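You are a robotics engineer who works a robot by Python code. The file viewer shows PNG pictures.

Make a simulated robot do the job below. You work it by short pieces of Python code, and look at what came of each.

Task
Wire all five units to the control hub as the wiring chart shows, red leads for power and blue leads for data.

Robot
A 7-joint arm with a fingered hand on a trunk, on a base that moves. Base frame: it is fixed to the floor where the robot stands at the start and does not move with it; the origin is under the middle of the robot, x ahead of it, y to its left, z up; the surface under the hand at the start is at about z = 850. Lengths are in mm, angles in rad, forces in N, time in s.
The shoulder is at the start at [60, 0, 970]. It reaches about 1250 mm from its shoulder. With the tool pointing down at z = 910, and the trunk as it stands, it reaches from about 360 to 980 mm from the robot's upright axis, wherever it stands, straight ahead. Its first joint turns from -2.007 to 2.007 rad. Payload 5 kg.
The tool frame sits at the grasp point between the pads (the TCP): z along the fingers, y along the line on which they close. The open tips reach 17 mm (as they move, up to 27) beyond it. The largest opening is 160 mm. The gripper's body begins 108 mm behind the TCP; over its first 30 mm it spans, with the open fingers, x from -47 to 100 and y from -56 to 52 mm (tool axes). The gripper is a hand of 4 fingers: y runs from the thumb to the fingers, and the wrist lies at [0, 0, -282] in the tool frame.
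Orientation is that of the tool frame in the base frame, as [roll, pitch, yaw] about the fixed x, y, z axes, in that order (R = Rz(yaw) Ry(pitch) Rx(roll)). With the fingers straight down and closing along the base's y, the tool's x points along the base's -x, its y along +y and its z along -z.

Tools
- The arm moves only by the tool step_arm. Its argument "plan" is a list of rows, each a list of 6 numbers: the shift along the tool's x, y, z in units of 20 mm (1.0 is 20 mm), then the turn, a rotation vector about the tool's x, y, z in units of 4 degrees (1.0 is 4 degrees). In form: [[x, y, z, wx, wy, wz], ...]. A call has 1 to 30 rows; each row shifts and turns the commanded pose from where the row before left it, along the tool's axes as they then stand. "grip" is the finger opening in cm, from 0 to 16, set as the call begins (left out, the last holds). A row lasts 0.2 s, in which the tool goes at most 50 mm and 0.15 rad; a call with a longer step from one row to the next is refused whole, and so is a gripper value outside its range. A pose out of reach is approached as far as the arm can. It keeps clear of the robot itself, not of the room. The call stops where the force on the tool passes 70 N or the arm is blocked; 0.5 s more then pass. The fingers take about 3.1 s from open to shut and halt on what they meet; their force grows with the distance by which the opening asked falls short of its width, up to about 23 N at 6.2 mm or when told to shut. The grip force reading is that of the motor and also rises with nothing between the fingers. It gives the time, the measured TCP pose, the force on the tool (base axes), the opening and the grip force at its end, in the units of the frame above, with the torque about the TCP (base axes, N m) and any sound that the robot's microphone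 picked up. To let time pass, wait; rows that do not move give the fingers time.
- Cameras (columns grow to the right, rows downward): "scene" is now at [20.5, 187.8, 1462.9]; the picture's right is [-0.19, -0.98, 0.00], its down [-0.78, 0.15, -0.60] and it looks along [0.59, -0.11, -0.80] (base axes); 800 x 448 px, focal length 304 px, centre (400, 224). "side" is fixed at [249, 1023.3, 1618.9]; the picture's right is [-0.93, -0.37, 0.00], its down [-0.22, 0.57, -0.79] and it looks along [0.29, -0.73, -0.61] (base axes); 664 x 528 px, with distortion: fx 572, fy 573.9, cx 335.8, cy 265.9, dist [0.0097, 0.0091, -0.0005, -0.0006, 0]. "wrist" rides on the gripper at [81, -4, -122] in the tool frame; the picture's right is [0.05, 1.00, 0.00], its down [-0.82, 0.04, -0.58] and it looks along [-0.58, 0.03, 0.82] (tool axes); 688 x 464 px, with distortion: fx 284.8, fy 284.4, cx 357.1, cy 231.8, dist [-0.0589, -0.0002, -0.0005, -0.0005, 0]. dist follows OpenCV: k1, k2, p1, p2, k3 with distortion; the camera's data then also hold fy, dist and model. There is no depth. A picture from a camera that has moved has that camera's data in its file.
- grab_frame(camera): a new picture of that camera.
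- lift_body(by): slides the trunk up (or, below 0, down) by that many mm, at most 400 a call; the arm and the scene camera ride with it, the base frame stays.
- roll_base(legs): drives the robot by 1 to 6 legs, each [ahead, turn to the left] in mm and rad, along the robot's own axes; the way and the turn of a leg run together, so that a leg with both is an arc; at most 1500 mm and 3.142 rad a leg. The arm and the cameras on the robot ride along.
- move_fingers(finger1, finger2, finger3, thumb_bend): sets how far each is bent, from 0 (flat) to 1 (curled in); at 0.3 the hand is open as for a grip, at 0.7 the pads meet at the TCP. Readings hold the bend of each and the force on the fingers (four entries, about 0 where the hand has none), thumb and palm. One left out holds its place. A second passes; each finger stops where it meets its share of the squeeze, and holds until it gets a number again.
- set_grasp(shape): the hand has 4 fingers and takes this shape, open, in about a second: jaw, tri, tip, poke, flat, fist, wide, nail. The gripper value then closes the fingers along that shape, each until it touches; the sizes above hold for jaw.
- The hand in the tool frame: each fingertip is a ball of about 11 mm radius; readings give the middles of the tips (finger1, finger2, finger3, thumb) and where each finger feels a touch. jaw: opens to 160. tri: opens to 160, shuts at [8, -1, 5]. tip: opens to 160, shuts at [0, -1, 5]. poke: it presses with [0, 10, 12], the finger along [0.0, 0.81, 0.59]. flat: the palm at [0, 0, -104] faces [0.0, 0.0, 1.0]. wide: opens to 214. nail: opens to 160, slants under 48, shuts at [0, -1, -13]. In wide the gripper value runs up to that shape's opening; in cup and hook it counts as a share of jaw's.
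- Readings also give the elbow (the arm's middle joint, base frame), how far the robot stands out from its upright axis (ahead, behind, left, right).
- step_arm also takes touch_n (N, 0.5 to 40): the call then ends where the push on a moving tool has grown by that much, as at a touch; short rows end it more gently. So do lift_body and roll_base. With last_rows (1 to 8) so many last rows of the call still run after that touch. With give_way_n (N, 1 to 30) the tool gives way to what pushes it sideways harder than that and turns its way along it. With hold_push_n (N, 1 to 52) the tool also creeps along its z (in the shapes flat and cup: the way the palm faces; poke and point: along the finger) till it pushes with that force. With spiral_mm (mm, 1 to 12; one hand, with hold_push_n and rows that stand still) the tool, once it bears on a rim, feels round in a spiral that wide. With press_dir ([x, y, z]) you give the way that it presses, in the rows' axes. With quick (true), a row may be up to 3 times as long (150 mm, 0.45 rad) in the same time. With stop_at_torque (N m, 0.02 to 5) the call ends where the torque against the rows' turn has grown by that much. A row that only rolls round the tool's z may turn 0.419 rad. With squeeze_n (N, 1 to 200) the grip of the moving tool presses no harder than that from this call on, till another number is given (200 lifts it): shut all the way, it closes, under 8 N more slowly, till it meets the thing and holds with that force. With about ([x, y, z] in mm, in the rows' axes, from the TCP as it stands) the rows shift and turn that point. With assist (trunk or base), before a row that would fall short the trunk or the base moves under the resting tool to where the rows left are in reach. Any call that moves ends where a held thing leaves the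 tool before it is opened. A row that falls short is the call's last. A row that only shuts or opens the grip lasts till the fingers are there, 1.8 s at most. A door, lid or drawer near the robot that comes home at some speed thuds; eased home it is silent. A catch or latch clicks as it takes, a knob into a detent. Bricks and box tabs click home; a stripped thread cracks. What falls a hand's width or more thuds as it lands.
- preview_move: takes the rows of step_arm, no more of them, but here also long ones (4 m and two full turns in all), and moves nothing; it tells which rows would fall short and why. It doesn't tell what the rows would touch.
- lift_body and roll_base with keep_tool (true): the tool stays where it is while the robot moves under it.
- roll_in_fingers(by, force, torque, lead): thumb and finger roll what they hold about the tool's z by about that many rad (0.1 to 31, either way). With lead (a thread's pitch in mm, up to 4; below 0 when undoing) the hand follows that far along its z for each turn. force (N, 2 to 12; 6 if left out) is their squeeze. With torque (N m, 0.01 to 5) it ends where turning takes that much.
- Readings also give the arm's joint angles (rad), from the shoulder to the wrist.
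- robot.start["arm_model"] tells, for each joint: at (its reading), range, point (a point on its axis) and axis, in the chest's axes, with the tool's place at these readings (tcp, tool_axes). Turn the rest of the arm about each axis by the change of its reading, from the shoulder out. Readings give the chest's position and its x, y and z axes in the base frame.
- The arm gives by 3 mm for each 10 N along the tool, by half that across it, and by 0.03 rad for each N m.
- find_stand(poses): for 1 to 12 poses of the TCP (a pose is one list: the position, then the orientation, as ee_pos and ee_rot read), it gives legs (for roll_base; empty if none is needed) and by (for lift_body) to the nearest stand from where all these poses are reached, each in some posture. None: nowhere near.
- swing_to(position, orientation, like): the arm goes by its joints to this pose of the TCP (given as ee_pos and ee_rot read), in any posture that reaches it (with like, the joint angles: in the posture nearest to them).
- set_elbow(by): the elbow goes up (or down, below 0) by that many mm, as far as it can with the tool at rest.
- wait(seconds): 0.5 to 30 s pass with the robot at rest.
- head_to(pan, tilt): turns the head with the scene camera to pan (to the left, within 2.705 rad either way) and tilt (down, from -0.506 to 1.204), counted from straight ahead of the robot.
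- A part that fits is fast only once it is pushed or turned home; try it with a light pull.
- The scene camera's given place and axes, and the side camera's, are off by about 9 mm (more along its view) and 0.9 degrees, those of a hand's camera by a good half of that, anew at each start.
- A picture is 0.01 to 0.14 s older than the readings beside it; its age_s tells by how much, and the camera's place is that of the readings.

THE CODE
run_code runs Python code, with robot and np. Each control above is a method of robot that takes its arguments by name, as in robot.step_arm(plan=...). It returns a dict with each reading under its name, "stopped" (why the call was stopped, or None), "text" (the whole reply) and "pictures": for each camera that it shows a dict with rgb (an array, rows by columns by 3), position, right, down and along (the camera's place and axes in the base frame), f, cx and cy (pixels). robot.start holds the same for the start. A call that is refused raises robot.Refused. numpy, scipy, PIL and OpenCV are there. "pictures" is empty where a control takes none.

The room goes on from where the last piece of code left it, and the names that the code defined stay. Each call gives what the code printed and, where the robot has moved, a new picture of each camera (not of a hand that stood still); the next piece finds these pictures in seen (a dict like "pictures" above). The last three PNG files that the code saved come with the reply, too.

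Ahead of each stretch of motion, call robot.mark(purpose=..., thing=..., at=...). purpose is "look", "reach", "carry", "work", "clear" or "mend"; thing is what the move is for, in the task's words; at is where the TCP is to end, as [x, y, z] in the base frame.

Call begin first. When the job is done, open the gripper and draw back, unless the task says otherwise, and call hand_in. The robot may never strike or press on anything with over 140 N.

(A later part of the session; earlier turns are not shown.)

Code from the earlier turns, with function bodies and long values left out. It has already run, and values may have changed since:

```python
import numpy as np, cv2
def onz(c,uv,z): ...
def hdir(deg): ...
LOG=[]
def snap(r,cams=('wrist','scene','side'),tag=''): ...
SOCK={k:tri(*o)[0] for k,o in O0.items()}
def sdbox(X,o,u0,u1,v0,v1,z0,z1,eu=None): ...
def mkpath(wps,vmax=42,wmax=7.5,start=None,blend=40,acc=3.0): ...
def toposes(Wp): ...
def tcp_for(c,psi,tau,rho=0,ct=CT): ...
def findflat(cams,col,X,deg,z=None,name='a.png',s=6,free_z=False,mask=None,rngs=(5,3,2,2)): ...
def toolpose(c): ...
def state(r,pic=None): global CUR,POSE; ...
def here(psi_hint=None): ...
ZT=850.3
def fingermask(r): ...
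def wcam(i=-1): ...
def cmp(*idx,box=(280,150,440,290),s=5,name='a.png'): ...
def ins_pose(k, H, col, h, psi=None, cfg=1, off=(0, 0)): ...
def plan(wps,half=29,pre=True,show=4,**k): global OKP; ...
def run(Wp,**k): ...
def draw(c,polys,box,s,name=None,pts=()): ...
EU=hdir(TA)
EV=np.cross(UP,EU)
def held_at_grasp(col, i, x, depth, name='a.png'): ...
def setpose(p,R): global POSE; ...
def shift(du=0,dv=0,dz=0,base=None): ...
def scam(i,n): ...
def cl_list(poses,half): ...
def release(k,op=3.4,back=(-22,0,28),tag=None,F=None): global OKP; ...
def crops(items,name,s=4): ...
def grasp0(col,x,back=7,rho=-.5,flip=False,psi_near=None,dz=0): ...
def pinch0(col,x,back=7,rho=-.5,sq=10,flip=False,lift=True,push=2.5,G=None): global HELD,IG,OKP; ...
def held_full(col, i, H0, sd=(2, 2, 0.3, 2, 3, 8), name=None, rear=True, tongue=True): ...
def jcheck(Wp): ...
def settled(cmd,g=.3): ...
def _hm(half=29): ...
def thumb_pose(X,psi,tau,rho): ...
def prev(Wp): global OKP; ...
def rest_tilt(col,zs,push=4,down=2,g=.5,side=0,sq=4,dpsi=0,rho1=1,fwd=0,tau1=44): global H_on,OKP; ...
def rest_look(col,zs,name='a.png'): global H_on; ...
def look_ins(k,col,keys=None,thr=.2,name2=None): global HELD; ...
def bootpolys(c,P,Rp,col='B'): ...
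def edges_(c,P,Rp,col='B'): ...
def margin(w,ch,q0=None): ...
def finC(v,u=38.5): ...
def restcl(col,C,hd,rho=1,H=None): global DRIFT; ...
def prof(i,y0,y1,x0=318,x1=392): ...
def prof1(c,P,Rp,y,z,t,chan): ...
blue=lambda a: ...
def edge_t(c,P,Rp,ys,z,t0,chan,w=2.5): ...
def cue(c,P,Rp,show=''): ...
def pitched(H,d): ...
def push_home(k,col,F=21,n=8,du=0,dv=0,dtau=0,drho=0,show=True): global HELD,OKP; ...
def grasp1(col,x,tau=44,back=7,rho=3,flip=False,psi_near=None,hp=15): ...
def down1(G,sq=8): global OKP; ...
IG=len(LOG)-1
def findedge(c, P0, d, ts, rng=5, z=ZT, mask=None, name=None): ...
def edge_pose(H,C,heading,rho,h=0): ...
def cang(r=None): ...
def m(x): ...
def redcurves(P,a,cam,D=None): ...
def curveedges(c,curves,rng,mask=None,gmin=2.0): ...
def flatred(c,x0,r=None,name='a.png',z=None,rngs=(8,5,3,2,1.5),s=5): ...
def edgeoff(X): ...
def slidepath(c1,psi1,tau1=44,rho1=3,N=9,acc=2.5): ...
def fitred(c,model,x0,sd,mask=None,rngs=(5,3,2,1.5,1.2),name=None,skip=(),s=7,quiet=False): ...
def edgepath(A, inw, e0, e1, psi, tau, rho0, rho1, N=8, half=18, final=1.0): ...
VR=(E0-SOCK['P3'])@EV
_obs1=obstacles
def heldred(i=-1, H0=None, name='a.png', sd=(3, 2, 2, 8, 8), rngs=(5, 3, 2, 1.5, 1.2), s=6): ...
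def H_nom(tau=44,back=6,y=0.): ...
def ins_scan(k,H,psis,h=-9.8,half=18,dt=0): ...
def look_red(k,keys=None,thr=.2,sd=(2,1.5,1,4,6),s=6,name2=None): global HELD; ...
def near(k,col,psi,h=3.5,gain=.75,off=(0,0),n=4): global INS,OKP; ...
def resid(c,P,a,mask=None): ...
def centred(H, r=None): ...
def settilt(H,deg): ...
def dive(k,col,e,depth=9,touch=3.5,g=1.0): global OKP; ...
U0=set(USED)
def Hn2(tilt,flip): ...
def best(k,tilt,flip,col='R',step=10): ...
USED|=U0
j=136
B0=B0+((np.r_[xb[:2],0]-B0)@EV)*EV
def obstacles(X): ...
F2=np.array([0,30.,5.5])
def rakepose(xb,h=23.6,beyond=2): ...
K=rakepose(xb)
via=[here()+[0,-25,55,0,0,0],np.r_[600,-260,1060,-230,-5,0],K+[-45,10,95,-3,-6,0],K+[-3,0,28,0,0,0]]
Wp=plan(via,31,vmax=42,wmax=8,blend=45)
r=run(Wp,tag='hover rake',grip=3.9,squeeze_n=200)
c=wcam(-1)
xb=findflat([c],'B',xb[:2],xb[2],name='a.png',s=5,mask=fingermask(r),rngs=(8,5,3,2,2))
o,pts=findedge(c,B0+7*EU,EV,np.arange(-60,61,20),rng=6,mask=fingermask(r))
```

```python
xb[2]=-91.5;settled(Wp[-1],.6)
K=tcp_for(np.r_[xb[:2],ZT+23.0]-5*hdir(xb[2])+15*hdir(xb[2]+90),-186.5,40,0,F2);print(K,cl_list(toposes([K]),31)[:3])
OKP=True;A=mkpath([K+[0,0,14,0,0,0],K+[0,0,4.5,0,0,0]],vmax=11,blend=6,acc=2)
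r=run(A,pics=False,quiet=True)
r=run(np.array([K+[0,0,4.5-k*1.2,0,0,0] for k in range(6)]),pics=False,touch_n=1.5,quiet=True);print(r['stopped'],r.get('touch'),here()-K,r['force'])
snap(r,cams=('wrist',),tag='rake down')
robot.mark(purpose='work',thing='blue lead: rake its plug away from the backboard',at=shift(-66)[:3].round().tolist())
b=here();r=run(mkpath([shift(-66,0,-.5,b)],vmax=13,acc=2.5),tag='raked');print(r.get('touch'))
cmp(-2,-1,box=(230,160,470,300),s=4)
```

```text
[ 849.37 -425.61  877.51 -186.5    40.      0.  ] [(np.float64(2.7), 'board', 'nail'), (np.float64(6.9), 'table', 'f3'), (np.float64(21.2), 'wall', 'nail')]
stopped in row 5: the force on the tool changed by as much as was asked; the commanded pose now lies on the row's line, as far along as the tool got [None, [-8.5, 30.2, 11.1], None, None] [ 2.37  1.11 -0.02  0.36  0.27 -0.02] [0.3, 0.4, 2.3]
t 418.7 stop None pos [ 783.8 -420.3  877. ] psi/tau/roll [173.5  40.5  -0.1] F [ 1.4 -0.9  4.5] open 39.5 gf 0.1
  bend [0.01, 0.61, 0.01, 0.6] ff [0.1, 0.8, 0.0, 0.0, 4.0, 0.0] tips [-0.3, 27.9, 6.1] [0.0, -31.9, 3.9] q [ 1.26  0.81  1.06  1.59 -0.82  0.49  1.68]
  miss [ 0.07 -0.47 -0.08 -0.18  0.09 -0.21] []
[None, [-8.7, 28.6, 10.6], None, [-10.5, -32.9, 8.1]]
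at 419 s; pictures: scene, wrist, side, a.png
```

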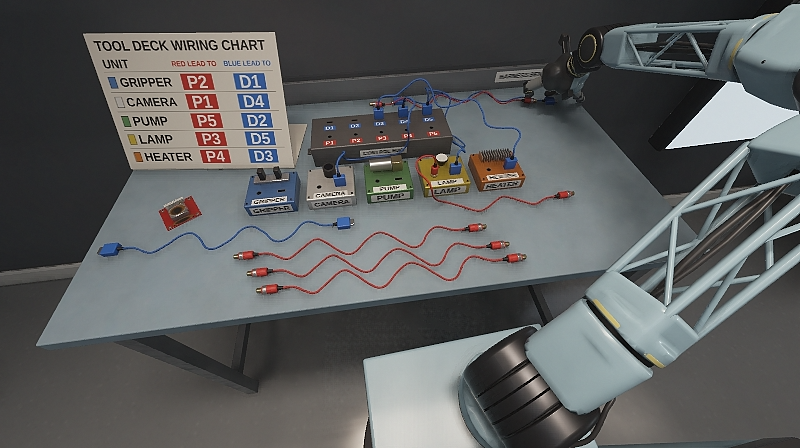

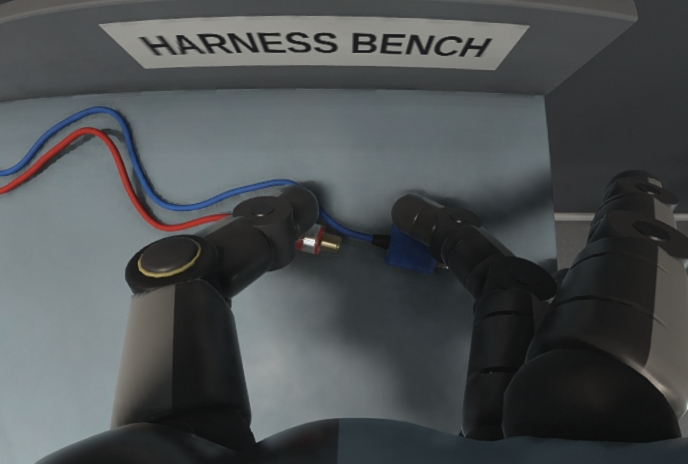

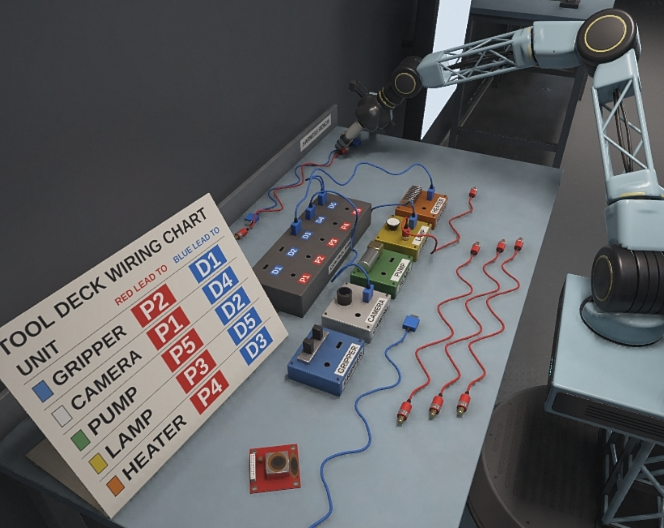

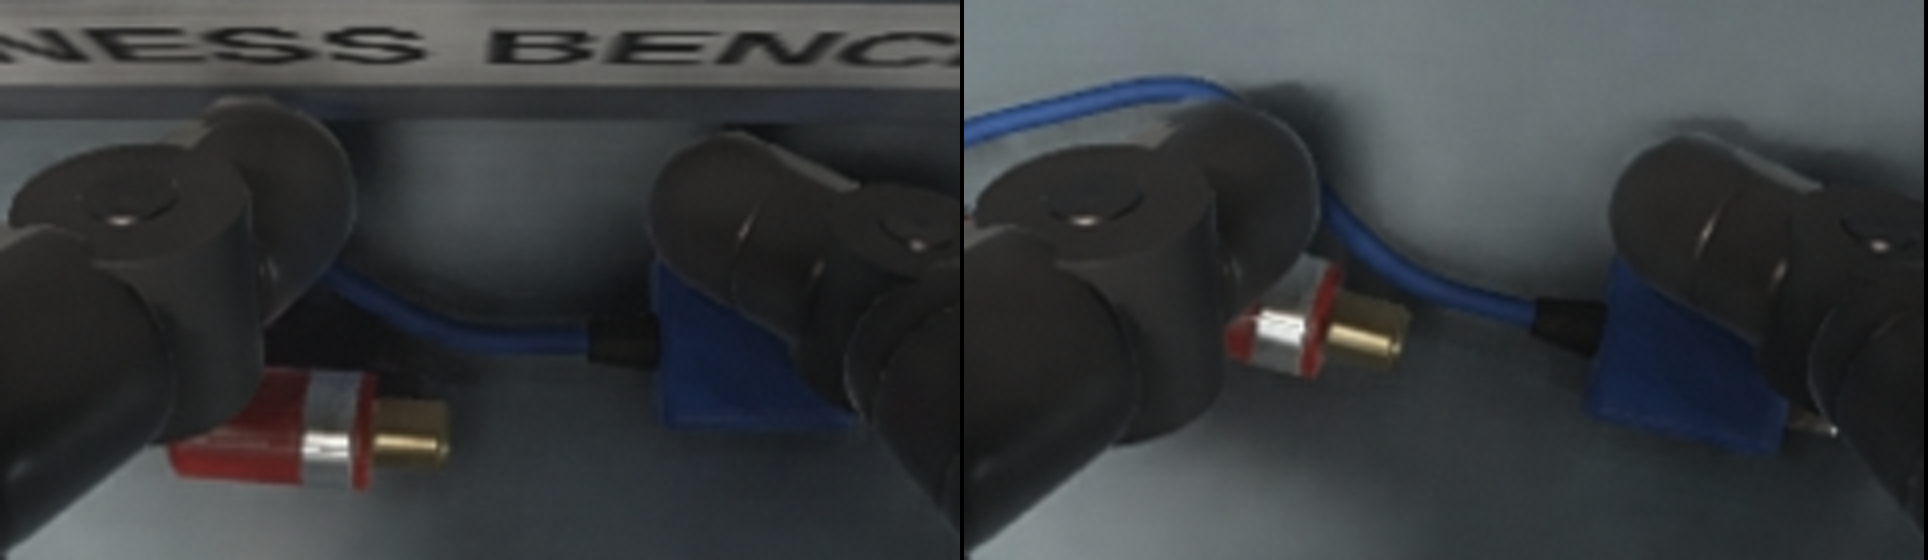

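```python
c=wcam(-1);xb=findflat([c],'B',(769,-455),-105,name=None,mask=fingermask(CUR),rngs=(10,6,3,2,2))
G=grasp0('B',xb,psi_near=-280);print(G,cl_list(toposes([G]),30)[:3])
Wp=plan([here()+[2,0,22,0,0,0],G+[0,8,52,35,12,0],G+[0,0,40,0,0,0]],30,vmax=30,wmax=8,blend=20);jcheck(Wp)
robot.mark(purpose='reach',thing='blue lead by the backboard',at=G[:3].round().tolist())
r=run(Wp,tag='hover',grip=3.6)
xb=findflat([wcam(-1)],'B',xb[:2],xb[2],name='a.png',mask=fingermask(r),rngs=(8,5,3,2,2))
```

```text
plug [ 767.89 -453.98 -106.39] err 0.24 [85]
[ 768.87 -446.94  869.2  -288.39    0.     -0.5 ] [(np.float64(0.7), 'table', 'nail'), (np.float64(24.1), 'board', 'thumb'), (np.float64(42.6), 'wall', 'thumb')]
clear: table/f3 5.6@0, table/nail 7.5@0, table/f2 10.9@0, table/thumb 11.2@0
17 rows; would fall short: row 9, 10, 11, 12, 13, 14, 15, 16 (row 9: the arm would meet the robot's body; short by 2.0 mm and 0.07 rad; another posture of the arm reaches the last pose; with assist the robot looks for a place from which the rows are in reach)
joint margins [0.69 1.   1.49 0.76 2.04 0.51 0.  ] j2min 0.68 ikerr 0.000 end [ 0.63  0.88  0.23  0.79 -0.18  1.48  3.  ]
Traceback (most recent call last):
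  File "code222", line 5, in <module>
    r=run(Wp,tag='hover',grip=3.6)
  File "code34", line 12, in run
    if not OKP: raise RuntimeError('preview not clean')
                ^^^^^^^^^^^^^^^^^^^^^^^^^^^^^^^^^^^^^^^
RuntimeError: preview not clean
at 419 s; pictures: scene, wrist, side
```

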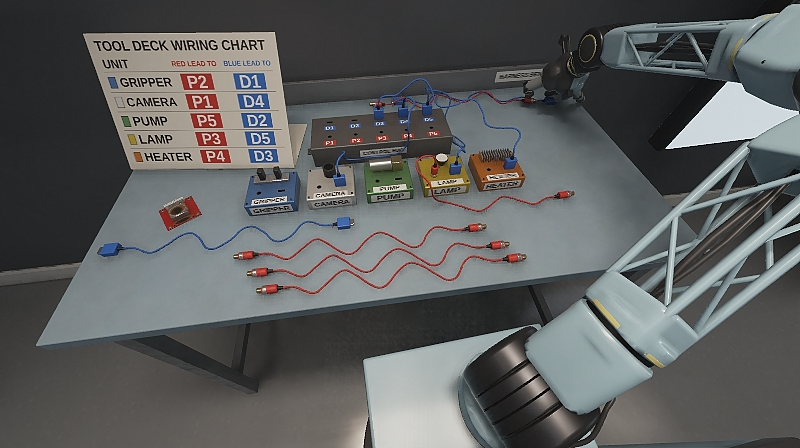

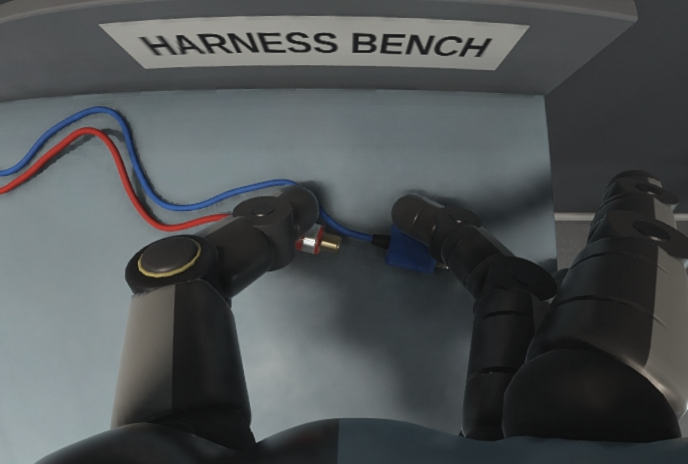

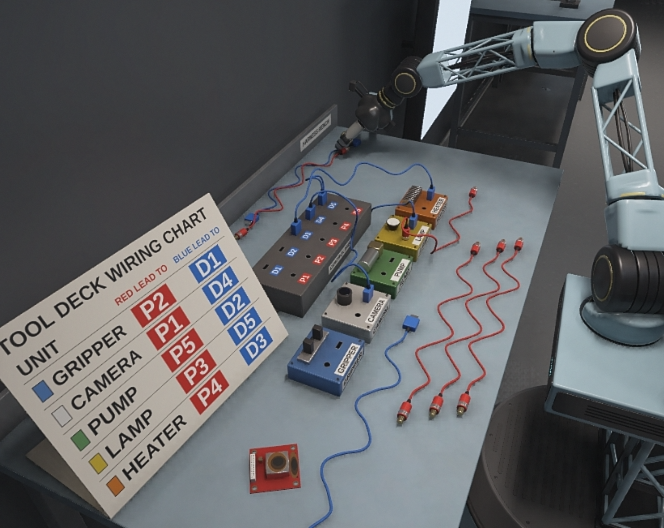

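```python
robot.mark(purpose='work',thing='blue lead: rake its plug away from the backboard',at=shift(-52)[:3].round().tolist())
OKP=True;b=here();r=run(mkpath([shift(-52,3,.3,b)],vmax=13,acc=2.5),tag='raked');print(r.get('touch'))
c=wcam(-1);xb=findflat([c],'B',xb[:2]-52*EU[:2]+3*EV[:2],xb[2]-4,name='a.png',mask=fingermask(CUR),rngs=(10,6,3,2,2))
G=grasp0('B',xb,psi_near=-110,flip=True);print(G,cl_list(toposes([G]),30)[:3])
```

```text
t 420.3 stop None pos [ 732.1 -416.1  877.8] psi/tau/roll [173.7  40.3  -0. ] F [0.2 0.1 2. ] open 39.2 gf 0.1
  bend [0.01, 0.6, 0.01, 0.6] ff [0.1, 0.6, 0.0, 0.0, 0.8, 0.0] tips [-0.8, 30.9, 6.3] [0.0, -33.0, 4.4] q [ 1.38  0.75  1.11  1.73 -0.81  0.44  1.68]
  miss [-0.89 -0.79  0.88  0.06 -0.08  0.13] []
[None, [-8.3, 28.6, 12.2], None, [-11.0, -34.2, 7.9]]
plug [ 715.59 -444.92 -120.52] err 0.29 [96]
[ 720.07 -439.39  869.2  -118.52    0.     -0.5 ] [(np.float64(0.7), 'table', 'nail'), (np.float64(15.8), 'board', 'f1'), (np.float64(34.3), 'wall', 'f1')]
at 420 s; pictures: scene, wrist, side, a.png
```

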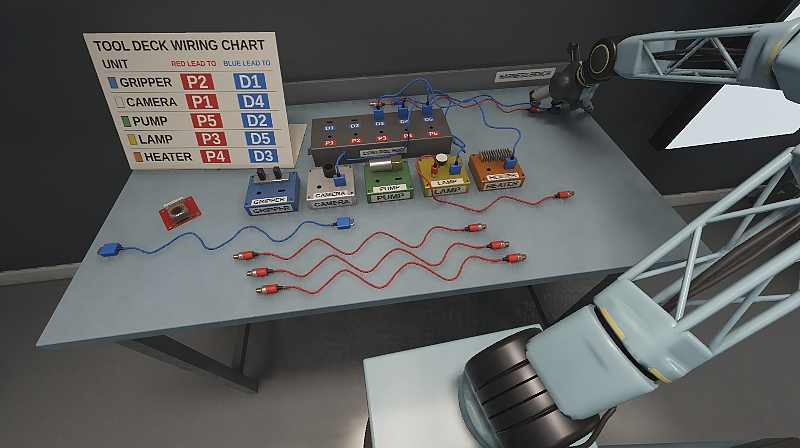

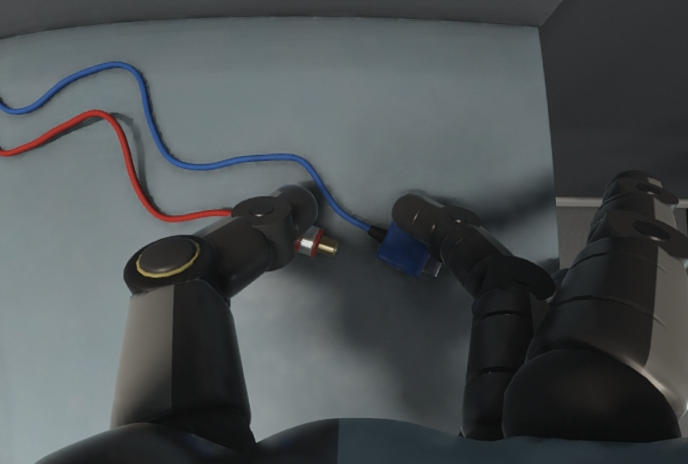

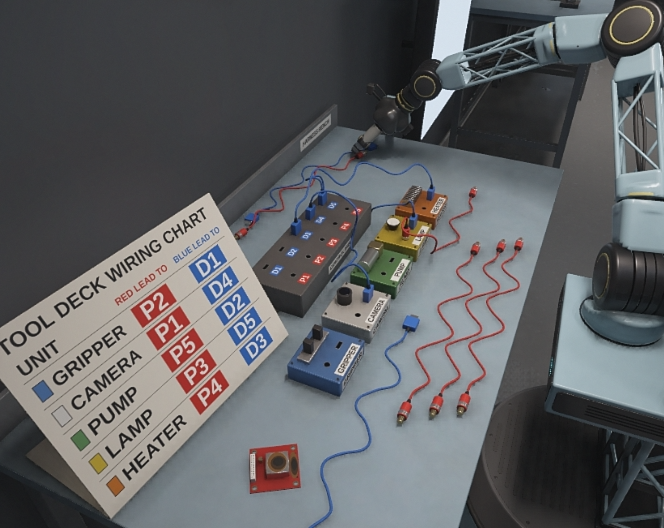

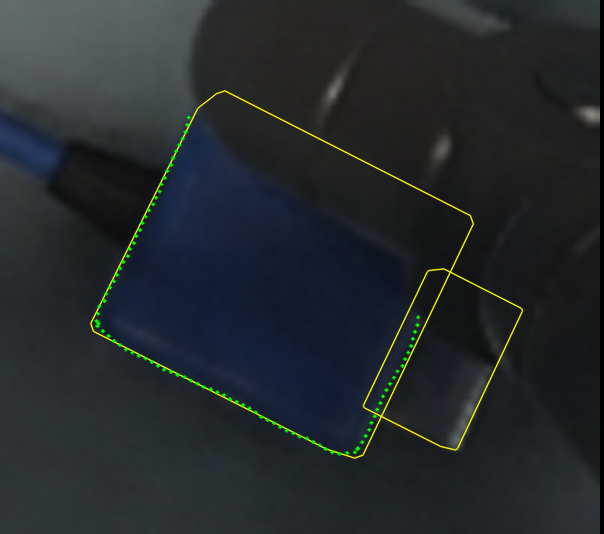

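```python
Wp=plan([here()+[2,0,20,0,0,0],G+[3,8,48,-25,14,0],G+[0,0,40,0,0,0]],30,vmax=30,wmax=8,blend=20);jcheck(Wp)
robot.mark(purpose='reach',thing='blue lead by the backboard',at=G[:3].round().tolist())
r=run(Wp,tag='hover',grip=3.6)
xb=findflat([wcam(-1)],'B',xb[:2],xb[2],name='a.png',mask=fingermask(r),rngs=(8,5,3,2,2))
```

```text
clear: table/f3 7.1@0, table/nail 8.6@0, table/f2 12.2@0, table/thumb 12.3@0
13 rows; every row is in reach
joint margins [0.55 1.07 1.26 0.85 1.93 0.4  1.32] j2min 0.75 ikerr 0.000 end [ 1.04  1.02  1.23  1.02 -0.93  1.61  0.38]
t 424.6 stop None pos [ 718.8 -438.8  908.1] psi/tau/roll [-120.8    0.6   -0.5] F [-0.2 -0.5  0.3] open 35.5 gf 0.1
  bend [0.02, 0.61, 0.01, 0.61] ff [0.0, 0.0, 0.0, 0.1, 0.0, 0.1] tips [0.3, 28.3, 7.1] [0.0, -30.7, 4.3] q [ 1.08  1.16  1.51  1.03 -1.17  1.73  0.5 ]
  miss [-1.98  0.48 -1.49 -2.3   0.61  0.03] []
plug [ 712.64 -444.32 -121.51] err 0.29 [127]
at 425 s; pictures: scene, wrist, side, a.png
```

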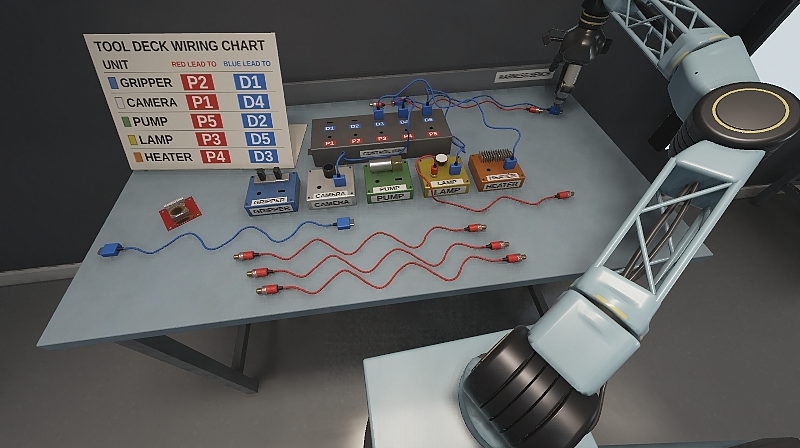

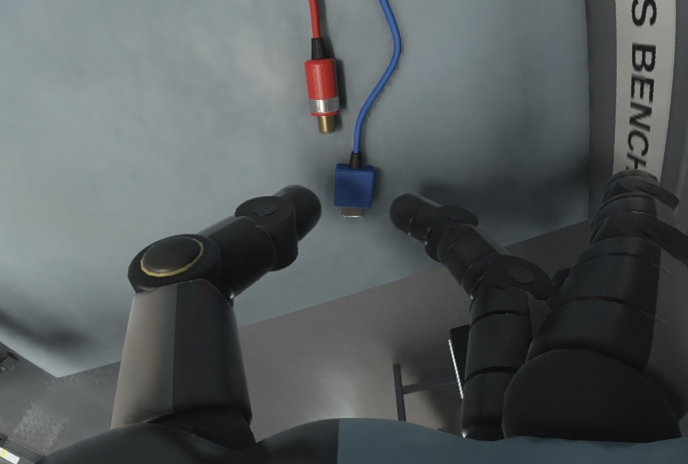

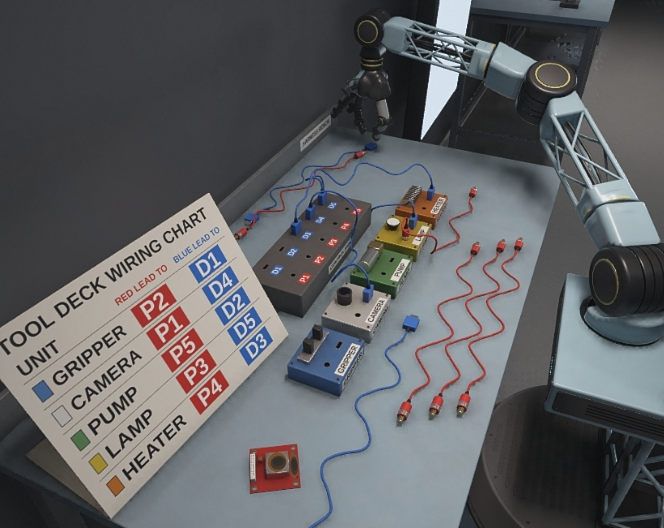

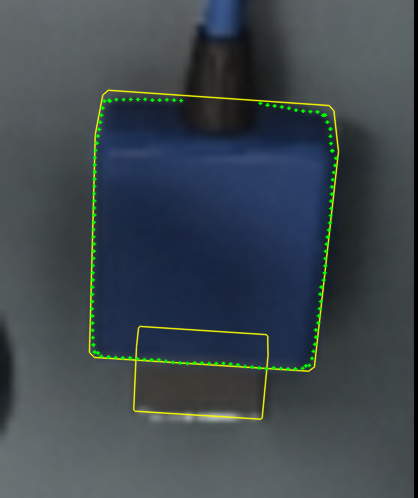

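```python
setpose(*toolpose(LOG[-1]['wrist']));print(here()-Wp[-1]);settled(Wp[-1]);xb[:2]+=.4*hdir(xb[2])[:2]
r=pinch0('B',xb,back=6.5,sq=8,flip=True)
HELD=held_at_grasp('B',IG,xb,18.7)
```

```text
[-1.98  0.48 -1.49 -2.3   0.61  0.03]
touch True [None, [-2.8, 26.9, 18.1], None, None] off [-1.8   0.92  0.21 -0.27  0.19  0.15]
t 430.3 stop None pos [ 713.8 -439.5  867.3] psi/tau/roll [-119.7    0.1   -0.5] F [-0.43  0.4   2.96] open 23.1 gf 8.5
  bend [0.24, 0.65, 0.24, 0.64] ff [0.0, 7.7, 0.1, 0.0, 9.6, 0.1] tips [0.7, 20.9, 6.0] [-0.3, -24.3, 3.9] q [ 1.1   1.19  1.5   1.1  -1.2   1.69  0.52]
[None, [0.2, 12.5, 5.6], None, [-1.0, -17.3, 9.0]]
held [-5.77 -1.18 12.39] axis [-1.   -0.04 -0.  ] w [-0.04  1.   -0.01] err 0.38 94 pose-depth 18.6
at 430 s; pictures: scene, wrist, side, a.png
```

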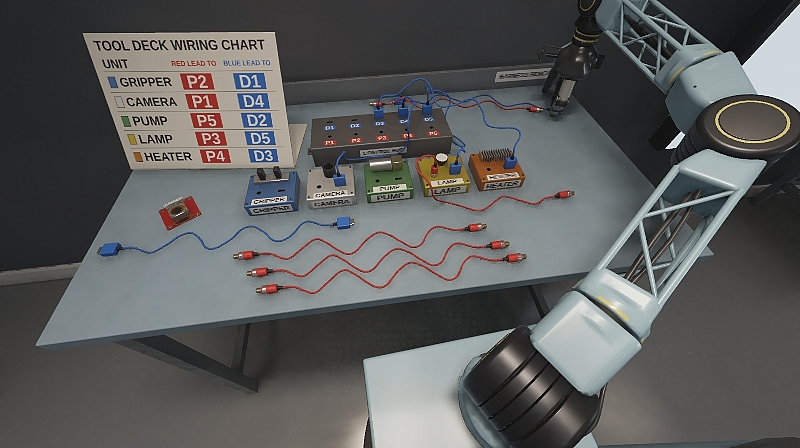

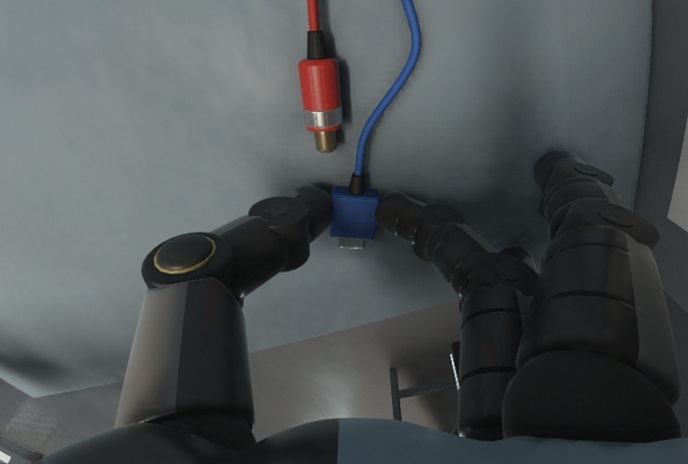

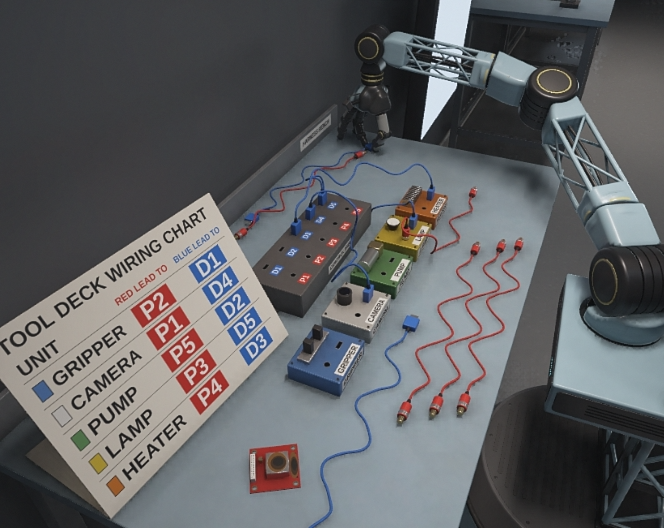

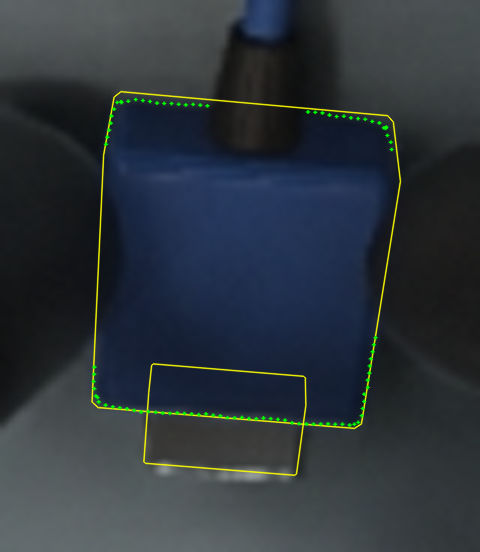

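```python
d=snap(CUR,tag='look')
crops([(d['scene'],(390,65,560,200))],'a.png',s=8);crops([(d['side'],(280,140,460,270))],'b.png',s=8)
def ray(c,uv):
    a=onz(c,uv,900.);o=c['position'];v=a-o;return o,v/np.linalg.norm(v)
def tri_curve(ptsA,ptsB,cA,cB):
    B=np.array(ptsB,float);s=np.r_[0,np.cumsum(np.linalg.norm(np.diff(B,axis=0),axis=1))];Bd=np.array([np.interp(np.linspace(0,s[-1],200),s,B[:,k]) for k in(0,1)]).T;RB_=[ray(cB,q) for q in Bd];out=[]
    for q in ptsA:
        o,v=ray(cA,q);best=(1e9,None)
        for o2,v2 in RB_:
            t=np.linalg.lstsq(np.c_[v,-v2],o2-o,rcond=None)[0];e=np.linalg.norm(o+t[0]*v-o2-t[1]*v2)
            if e<best[0] and 845<(o+t[0]*v)[2]<1080: best=(e,o+t[0]*v)
        print(q,None if best[1] is None else np.round(best[1]),'%.1f'%best[0]);out.append(best[1])
    return out
```

```text
at 430 s; pictures: a.png, b.png
```

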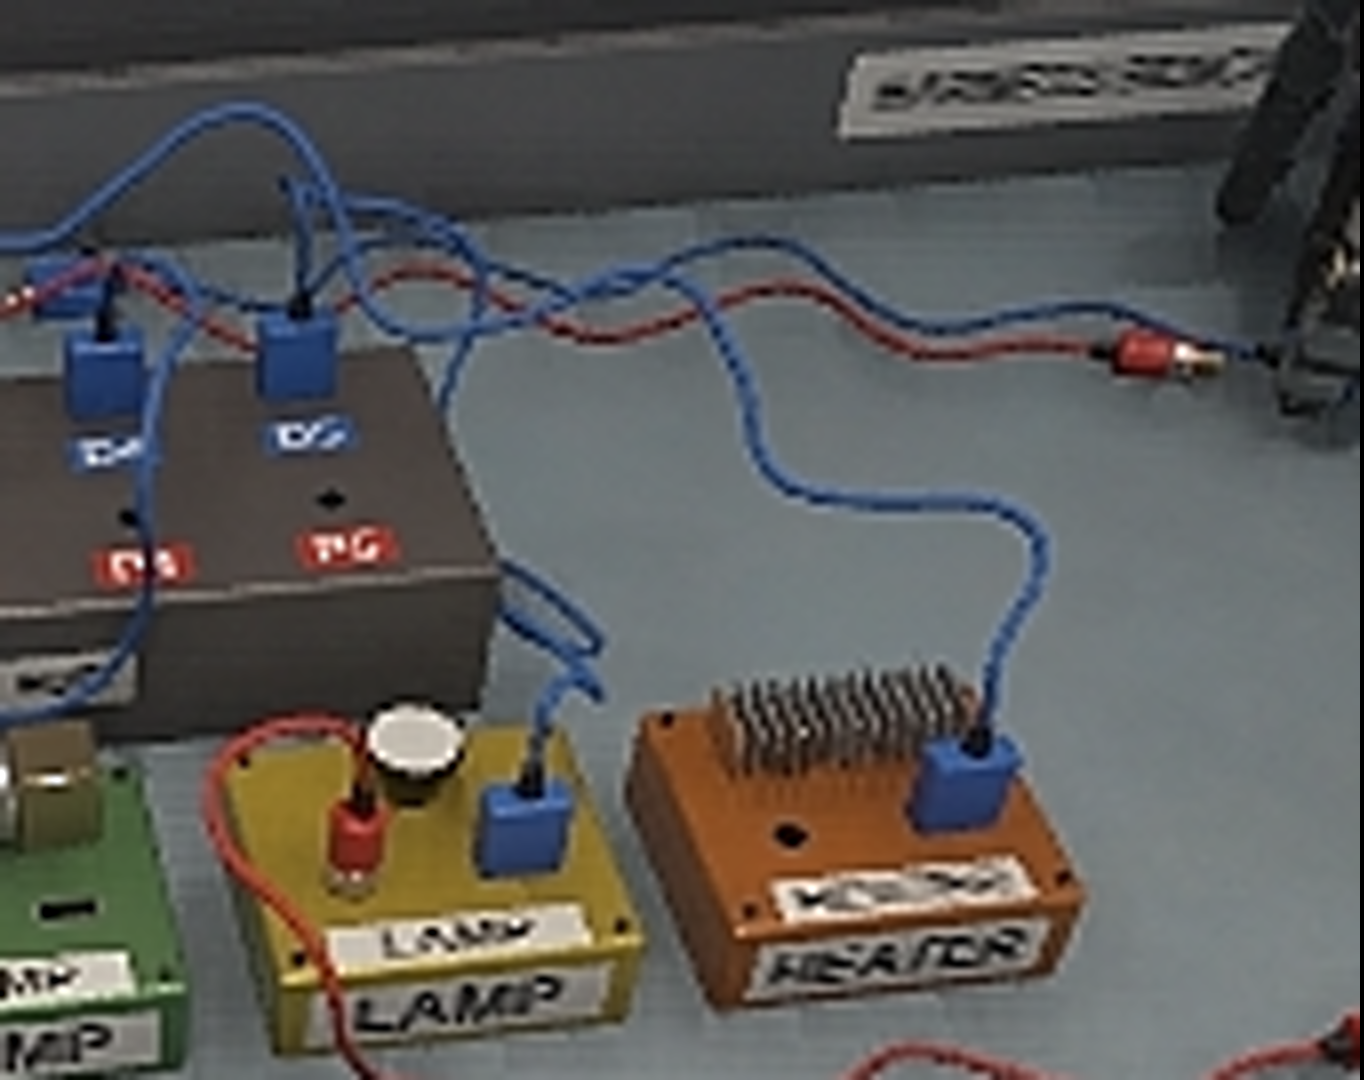

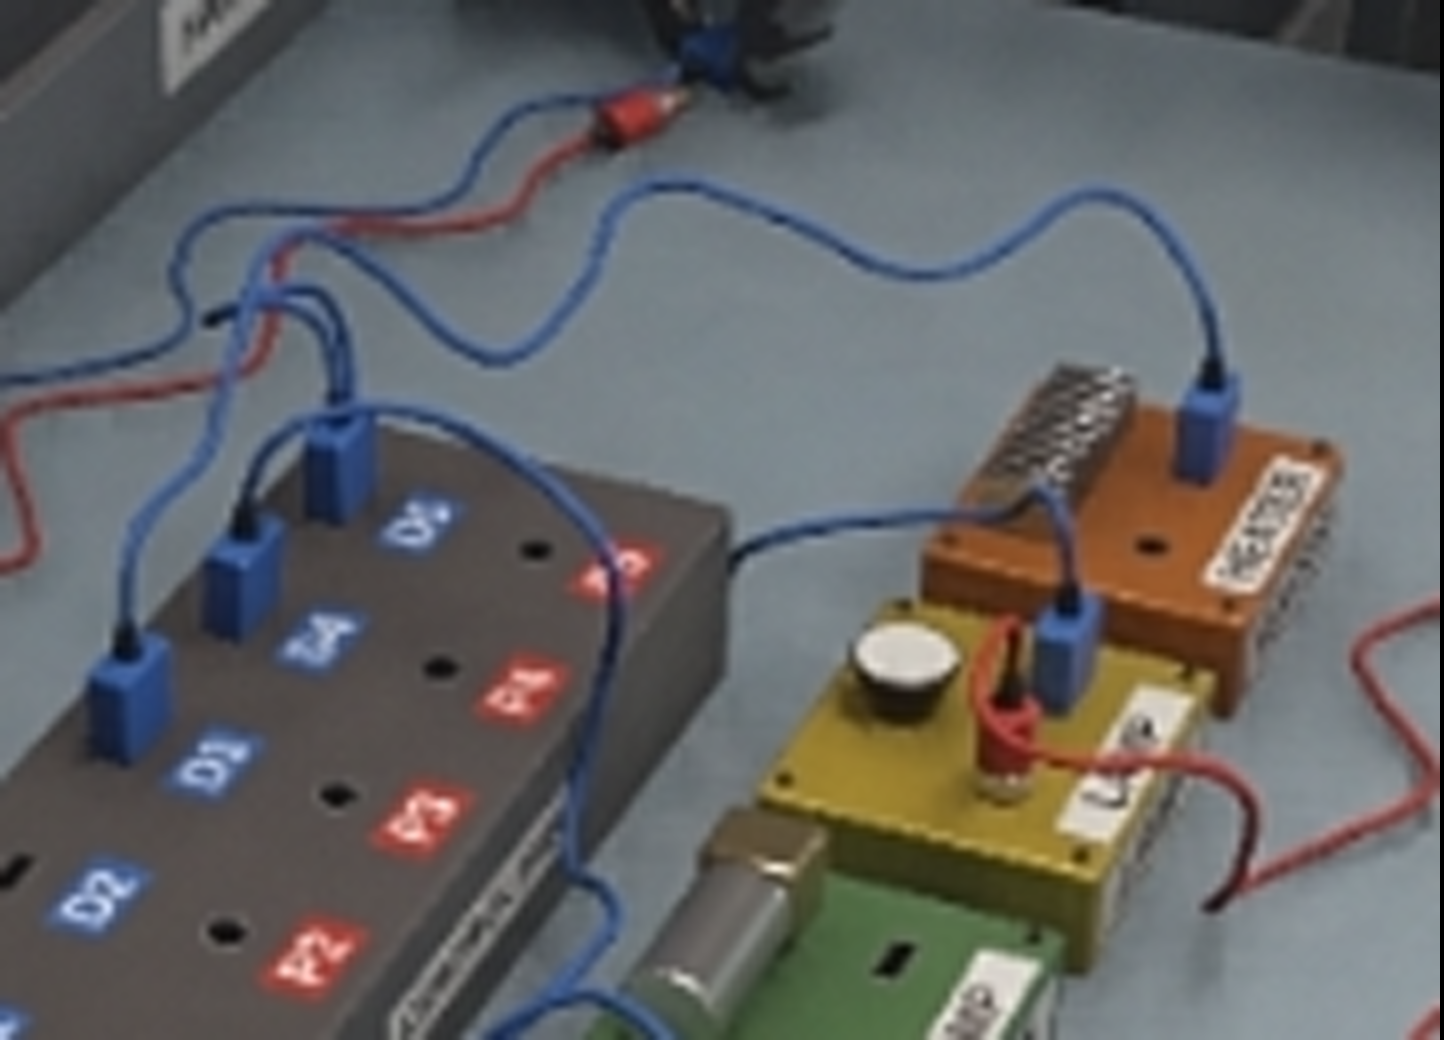

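```python
A=[(np.array(q)/8+[390,65]-.5) for q in[(990,680),(1045,550),(1000,505),(880,500),(780,485),(745,390),(700,295),(640,275),(520,320),(420,335),(355,270),(320,170),(240,110),(130,180)]]
B=[(np.array(q)/8+[280,140]-.5) for q in[(1215,350),(1190,270),(1140,205),(1095,190),(1030,230),(930,275),(850,250),(760,205),(680,183),(620,210),(590,280),(540,345),(495,362),(430,320),(360,250),(305,232),(255,275),(230,370),(205,460),(150,510),(128,570),(125,630)]]
ARC=tri_curve(A,B,scam(-1,'scene'),scam(-1,'side'))
```

```text
Traceback (most recent call last):
  File "code226", line 4, in ray
    a=onz(c,uv,900.);o=c['position'];v=a-o;return o,v/np.linalg.norm(v)
  File "code2", line 17, in onz
    o,v=ray(c,uv); return o+v*(z-o[2])/v[2]
        ~~~^^^^^^
  File "code226", line 4, in ray
    a=onz(c,uv,900.);o=c['position'];v=a-o;return o,v/np.linalg.norm(v)
  File "code2", line 17, in onz
    o,v=ray(c,uv); return o+v*(z-o[2])/v[2]
        ~~~^^^^^^
RecursionError: maximum recursion depth exceeded
at 430 s; pictures: none, as the robot has not moved
```

```python
import linecache,ast
def restore(name):
    for f in ['code%d'%i for i in range(225,0,-1)]:
        src=''.join(linecache.getlines(f))
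        if 'def %s('%name in src:
            for n in ast.parse(src).body:
                if isinstance(n,ast.FunctionDef) and n.name==name: s=ast.get_source_segment(src,n);exec(s,globals());return f,s
print(restore('ray'))
ARC=tri_curve(A,B,scam(-1,'scene'),scam(-1,'side'))
```

```text
('code2', "def ray(c,uv):\n    K,d=camK(c)\n    p=cv2.undistortPointsIter(np.array([[uv]],float),K,d,None,None,(3,50,1e-9))[0,0]\n    v=camR(c)@np.array([p[0],p[1],1.]); return np.array(c['position'],float),v/np.linalg.norm(v)")
[513.25 149.5 ] [ 478. -179.  938.] 0.1
[520.12 133.25] [ 555. -238.  917.] 0.2
[514.5  127.62] [ 607. -253.  896.] 0.0
[499.5 127. ] [ 540. -166.  957.] 0.1
[487.   125.12] [ 481.  -98. 1012.] 1.0
[482.62 113.25] [ 677. -187.  903.] 0.2
[477.   101.38] [ 635. -141.  969.] 0.0
[469.5   98.88] [ 621. -113.  987.] 0.1
[454.5 104.5] [641. -85. 964.] 0.1
[442.   106.38] [646. -55. 959.] 0.1
[433.88  98.25] [ 548.    1. 1045.] 0.3
[429.5   85.75] [727. -42. 972.] 0.0
[419.5   78.25] [ 693.   -5. 1013.] 0.2
[405.75  87.  ] [ 590.   52. 1052.] 0.1
at 430 s; pictures: none, as the robot has not moved
```

```python
DRIFT=True
via=[here()+[0,-6,24,0,0,0],np.r_[680,-520,905,-130,0,0],np.r_[470,-515,925,-160,0,0],np.r_[235,-490,945,-165,0,0]]
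Wp=plan(via,22,vmax=34,wmax=7,blend=35,acc=3.5);DRIFT=False;jcheck(Wp)
robot.mark(purpose='carry',thing='blue lead: draw it out from behind the hub',at=Wp[-1,:3].round().tolist())
r=run(Wp,tag='drawn out');cang()
HELD=held_full('B',-1,HELD,sd=(.7,2,2,4,3,8),tongue=False,name='a.png')
```

```text
clear: table/nail 0.3@0, table/f2 1.5@0, table/thumb 2.4@0, table/f3d 3.7@0
20 rows; would fall short: row 15 (row 15: the arm would meet the robot's body; short by 31.0 mm and 0.017 rad; another posture of the arm reaches the last pose; with assist the robot looks for a place from which the rows are in reach)
joint margins [0.   1.32 0.48 0.72 1.65 0.   1.66] j2min 1.00 ikerr 0.153 end [ 1.95  1.36  2.08  1.85 -1.2   2.01  1.34]
Traceback (most recent call last):
  File "code229", line 5, in <module>
    r=run(Wp,tag='drawn out');cang()
  File "code34", line 12, in run
    if not OKP: raise RuntimeError('preview not clean')
                ^^^^^^^^^^^^^^^^^^^^^^^^^^^^^^^^^^^^^^^
RuntimeError: preview not clean
at 430 s; pictures: scene, wrist, side
```

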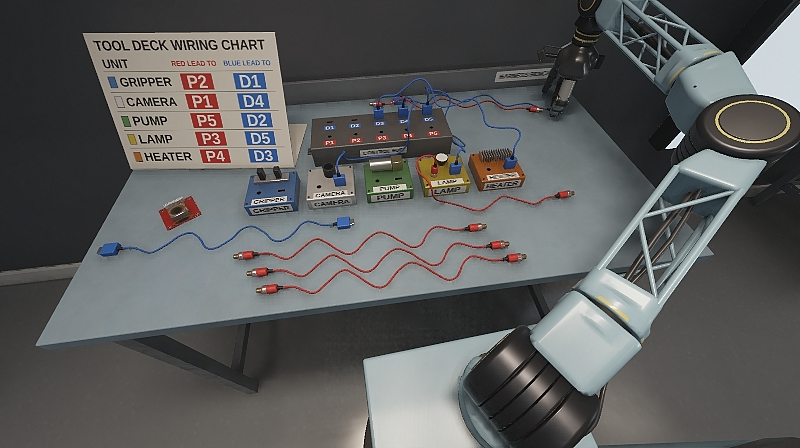

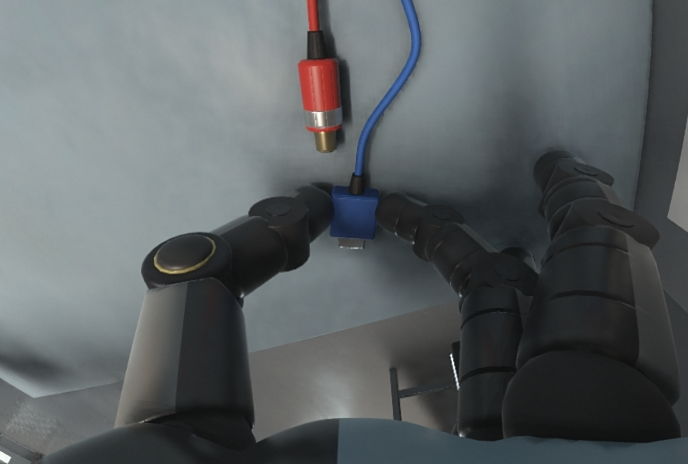

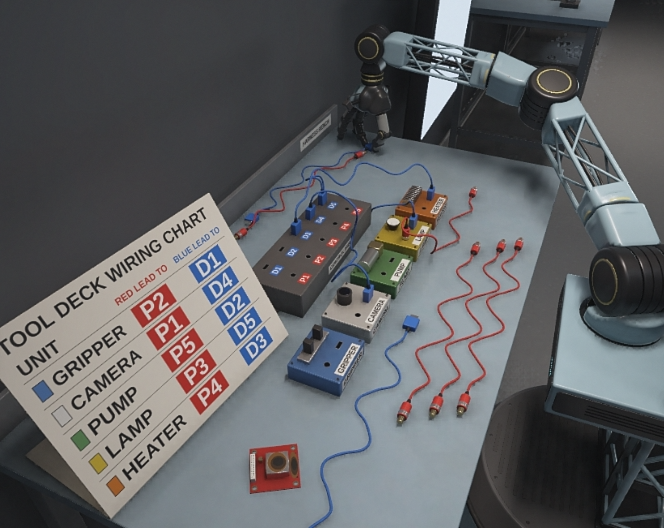

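```python
robot.mark(purpose='carry',thing='blue lead: draw it out from behind the hub',at=[235,-490,945])
OKP=True;r=run(mkpath([here()+[-2,-8,20,0,0,0]],vmax=10,acc=2),pics=False,quiet=True);print(r['elbow'])
r=state(robot.set_elbow(by=220));print(r['stopped'],r['elbow'],r['joint angles'],r['ee_pos']);cang()
DRIFT=True
via=[np.r_[680,-520,905,-130,0,0],np.r_[470,-515,925,-160,0,0],np.r_[235,-490,945,-165,0,0]]
Wp=plan(via,22,vmax=34,wmax=7,blend=35,acc=3.5);DRIFT=False;jcheck(Wp)
r=run(Wp,tag='drawn out');cang()
HELD=held_full('B',-1,HELD,sd=(.7,2,2,4,3,8),tongue=False,name='a.png')
```

```text
[257.4, -397.6, 1092.7]
None [260.2, -372.7, 1133.4] [1.079, 1.058, 1.285, 1.079, -0.984, 1.59, 0.438] [713.1, -443.2, 882.1]
contact [None, None] ff [0.0, 0.0, 0.0, 0.0, 0.0, 0.0] F [-0.7, -0.6, 0.4] z 882.1 gap 17.1
clear: table/nail 15.2@0, table/f2 16.4@0, table/thumb 17.2@0, table/f3d 18.7@0
19 rows; would fall short: row 14 (row 14: the arm would meet the robot's body; short by 29.0 mm and 0.017 rad; another posture of the arm reaches the last pose; with assist the robot looks for a place from which the rows are in reach)
joint margins [0.   0.5  1.12 0.66 1.88 0.38 2.03] j2min 0.18 ikerr 0.000 end [ 1.95  0.18  0.9   1.9  -0.16  1.13  0.32]
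Traceback (most recent call last):
  File "code230", line 7, in <module>
    r=run(Wp,tag='drawn out');cang()
  File "code34", line 12, in run
    if not OKP: raise RuntimeError('preview not clean')
                ^^^^^^^^^^^^^^^^^^^^^^^^^^^^^^^^^^^^^^^
RuntimeError: preview not clean
at 433 s; pictures: scene, wrist, side
```

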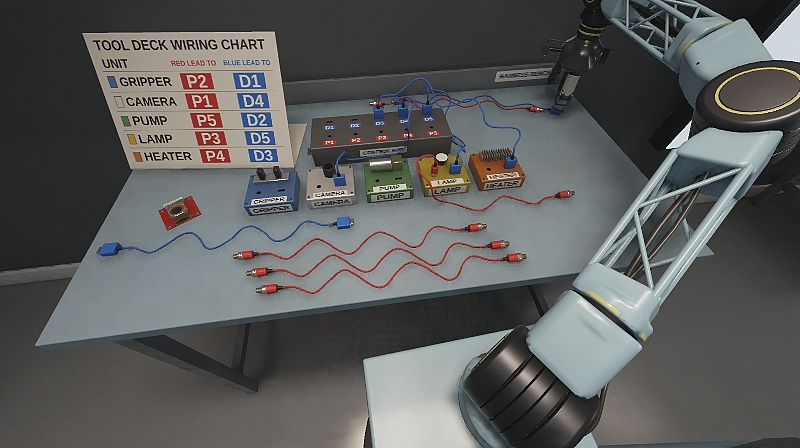

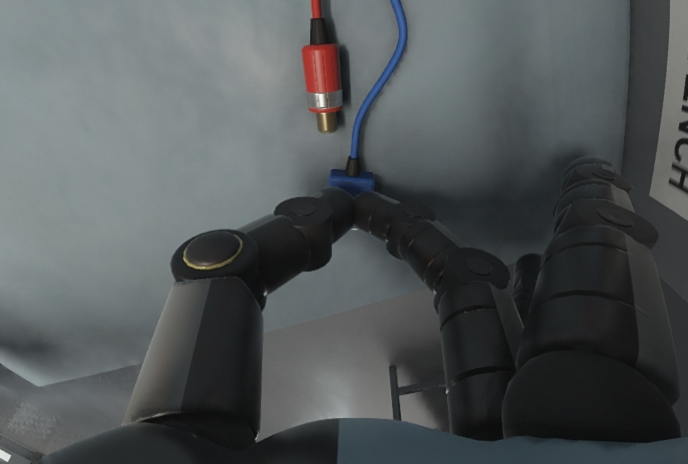

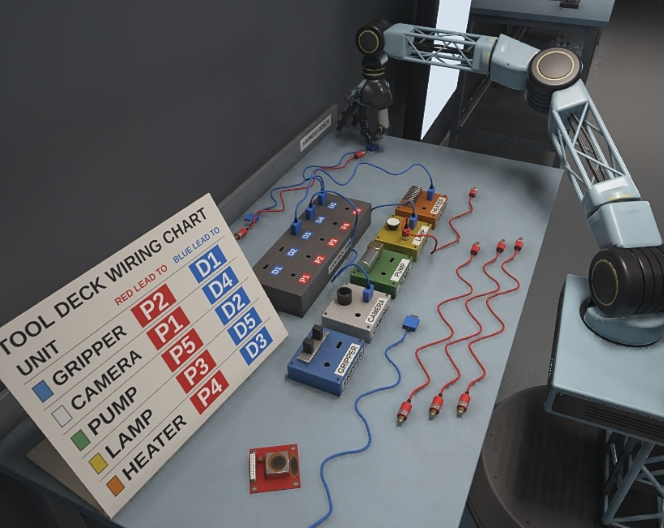

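```python
robot.mark(purpose='mend',thing='blue lead: grip its plug again',at=[714,-440,869])
r=state(robot.set_elbow(by=160));print(r['stopped'],r['elbow'],r['joint angles'],r['ee_pos'])
OKP=True;b=here();r=run(np.array([b,b+[0,1.5,2,0,0,0],b+[1,3,4,0,0,0]]),grip=3.6,squeeze_n=200,tag='hover')
xb=findflat([wcam(-1)],'B',xb[:2],xb[2],name='a.png',mask=fingermask(r),rngs=(8,5,3,2,2))
```

```text
None [260.2, -372.7, 1133.4] [1.079, 1.058, 1.285, 1.079, -0.984, 1.59, 0.44] [713.2, -443.3, 882.0]
t 434.8 stop None pos [ 714.5 -441.5  887.8] psi/tau/roll [-119.8    0.2   -0.3] F [-0.2 -0.5  0.1] open 34.0 gf 0.0
  bend [0.05, 0.61, 0.04, 0.62] ff [0.0, 0.1, 0.0, 0.1, 0.1, 0.1] tips [0.3, 28.1, 6.5] [0.0, -30.5, 3.8] q [ 1.08  1.06  1.31  1.07 -1.    1.6   0.45]
  miss [-0.47 -2.03 -0.32  0.05  0.02  0.03] []
plug [ 708.92 -442.93 -121.54] err 0.29 [139]
at 435 s; pictures: scene, wrist, side, a.png
```

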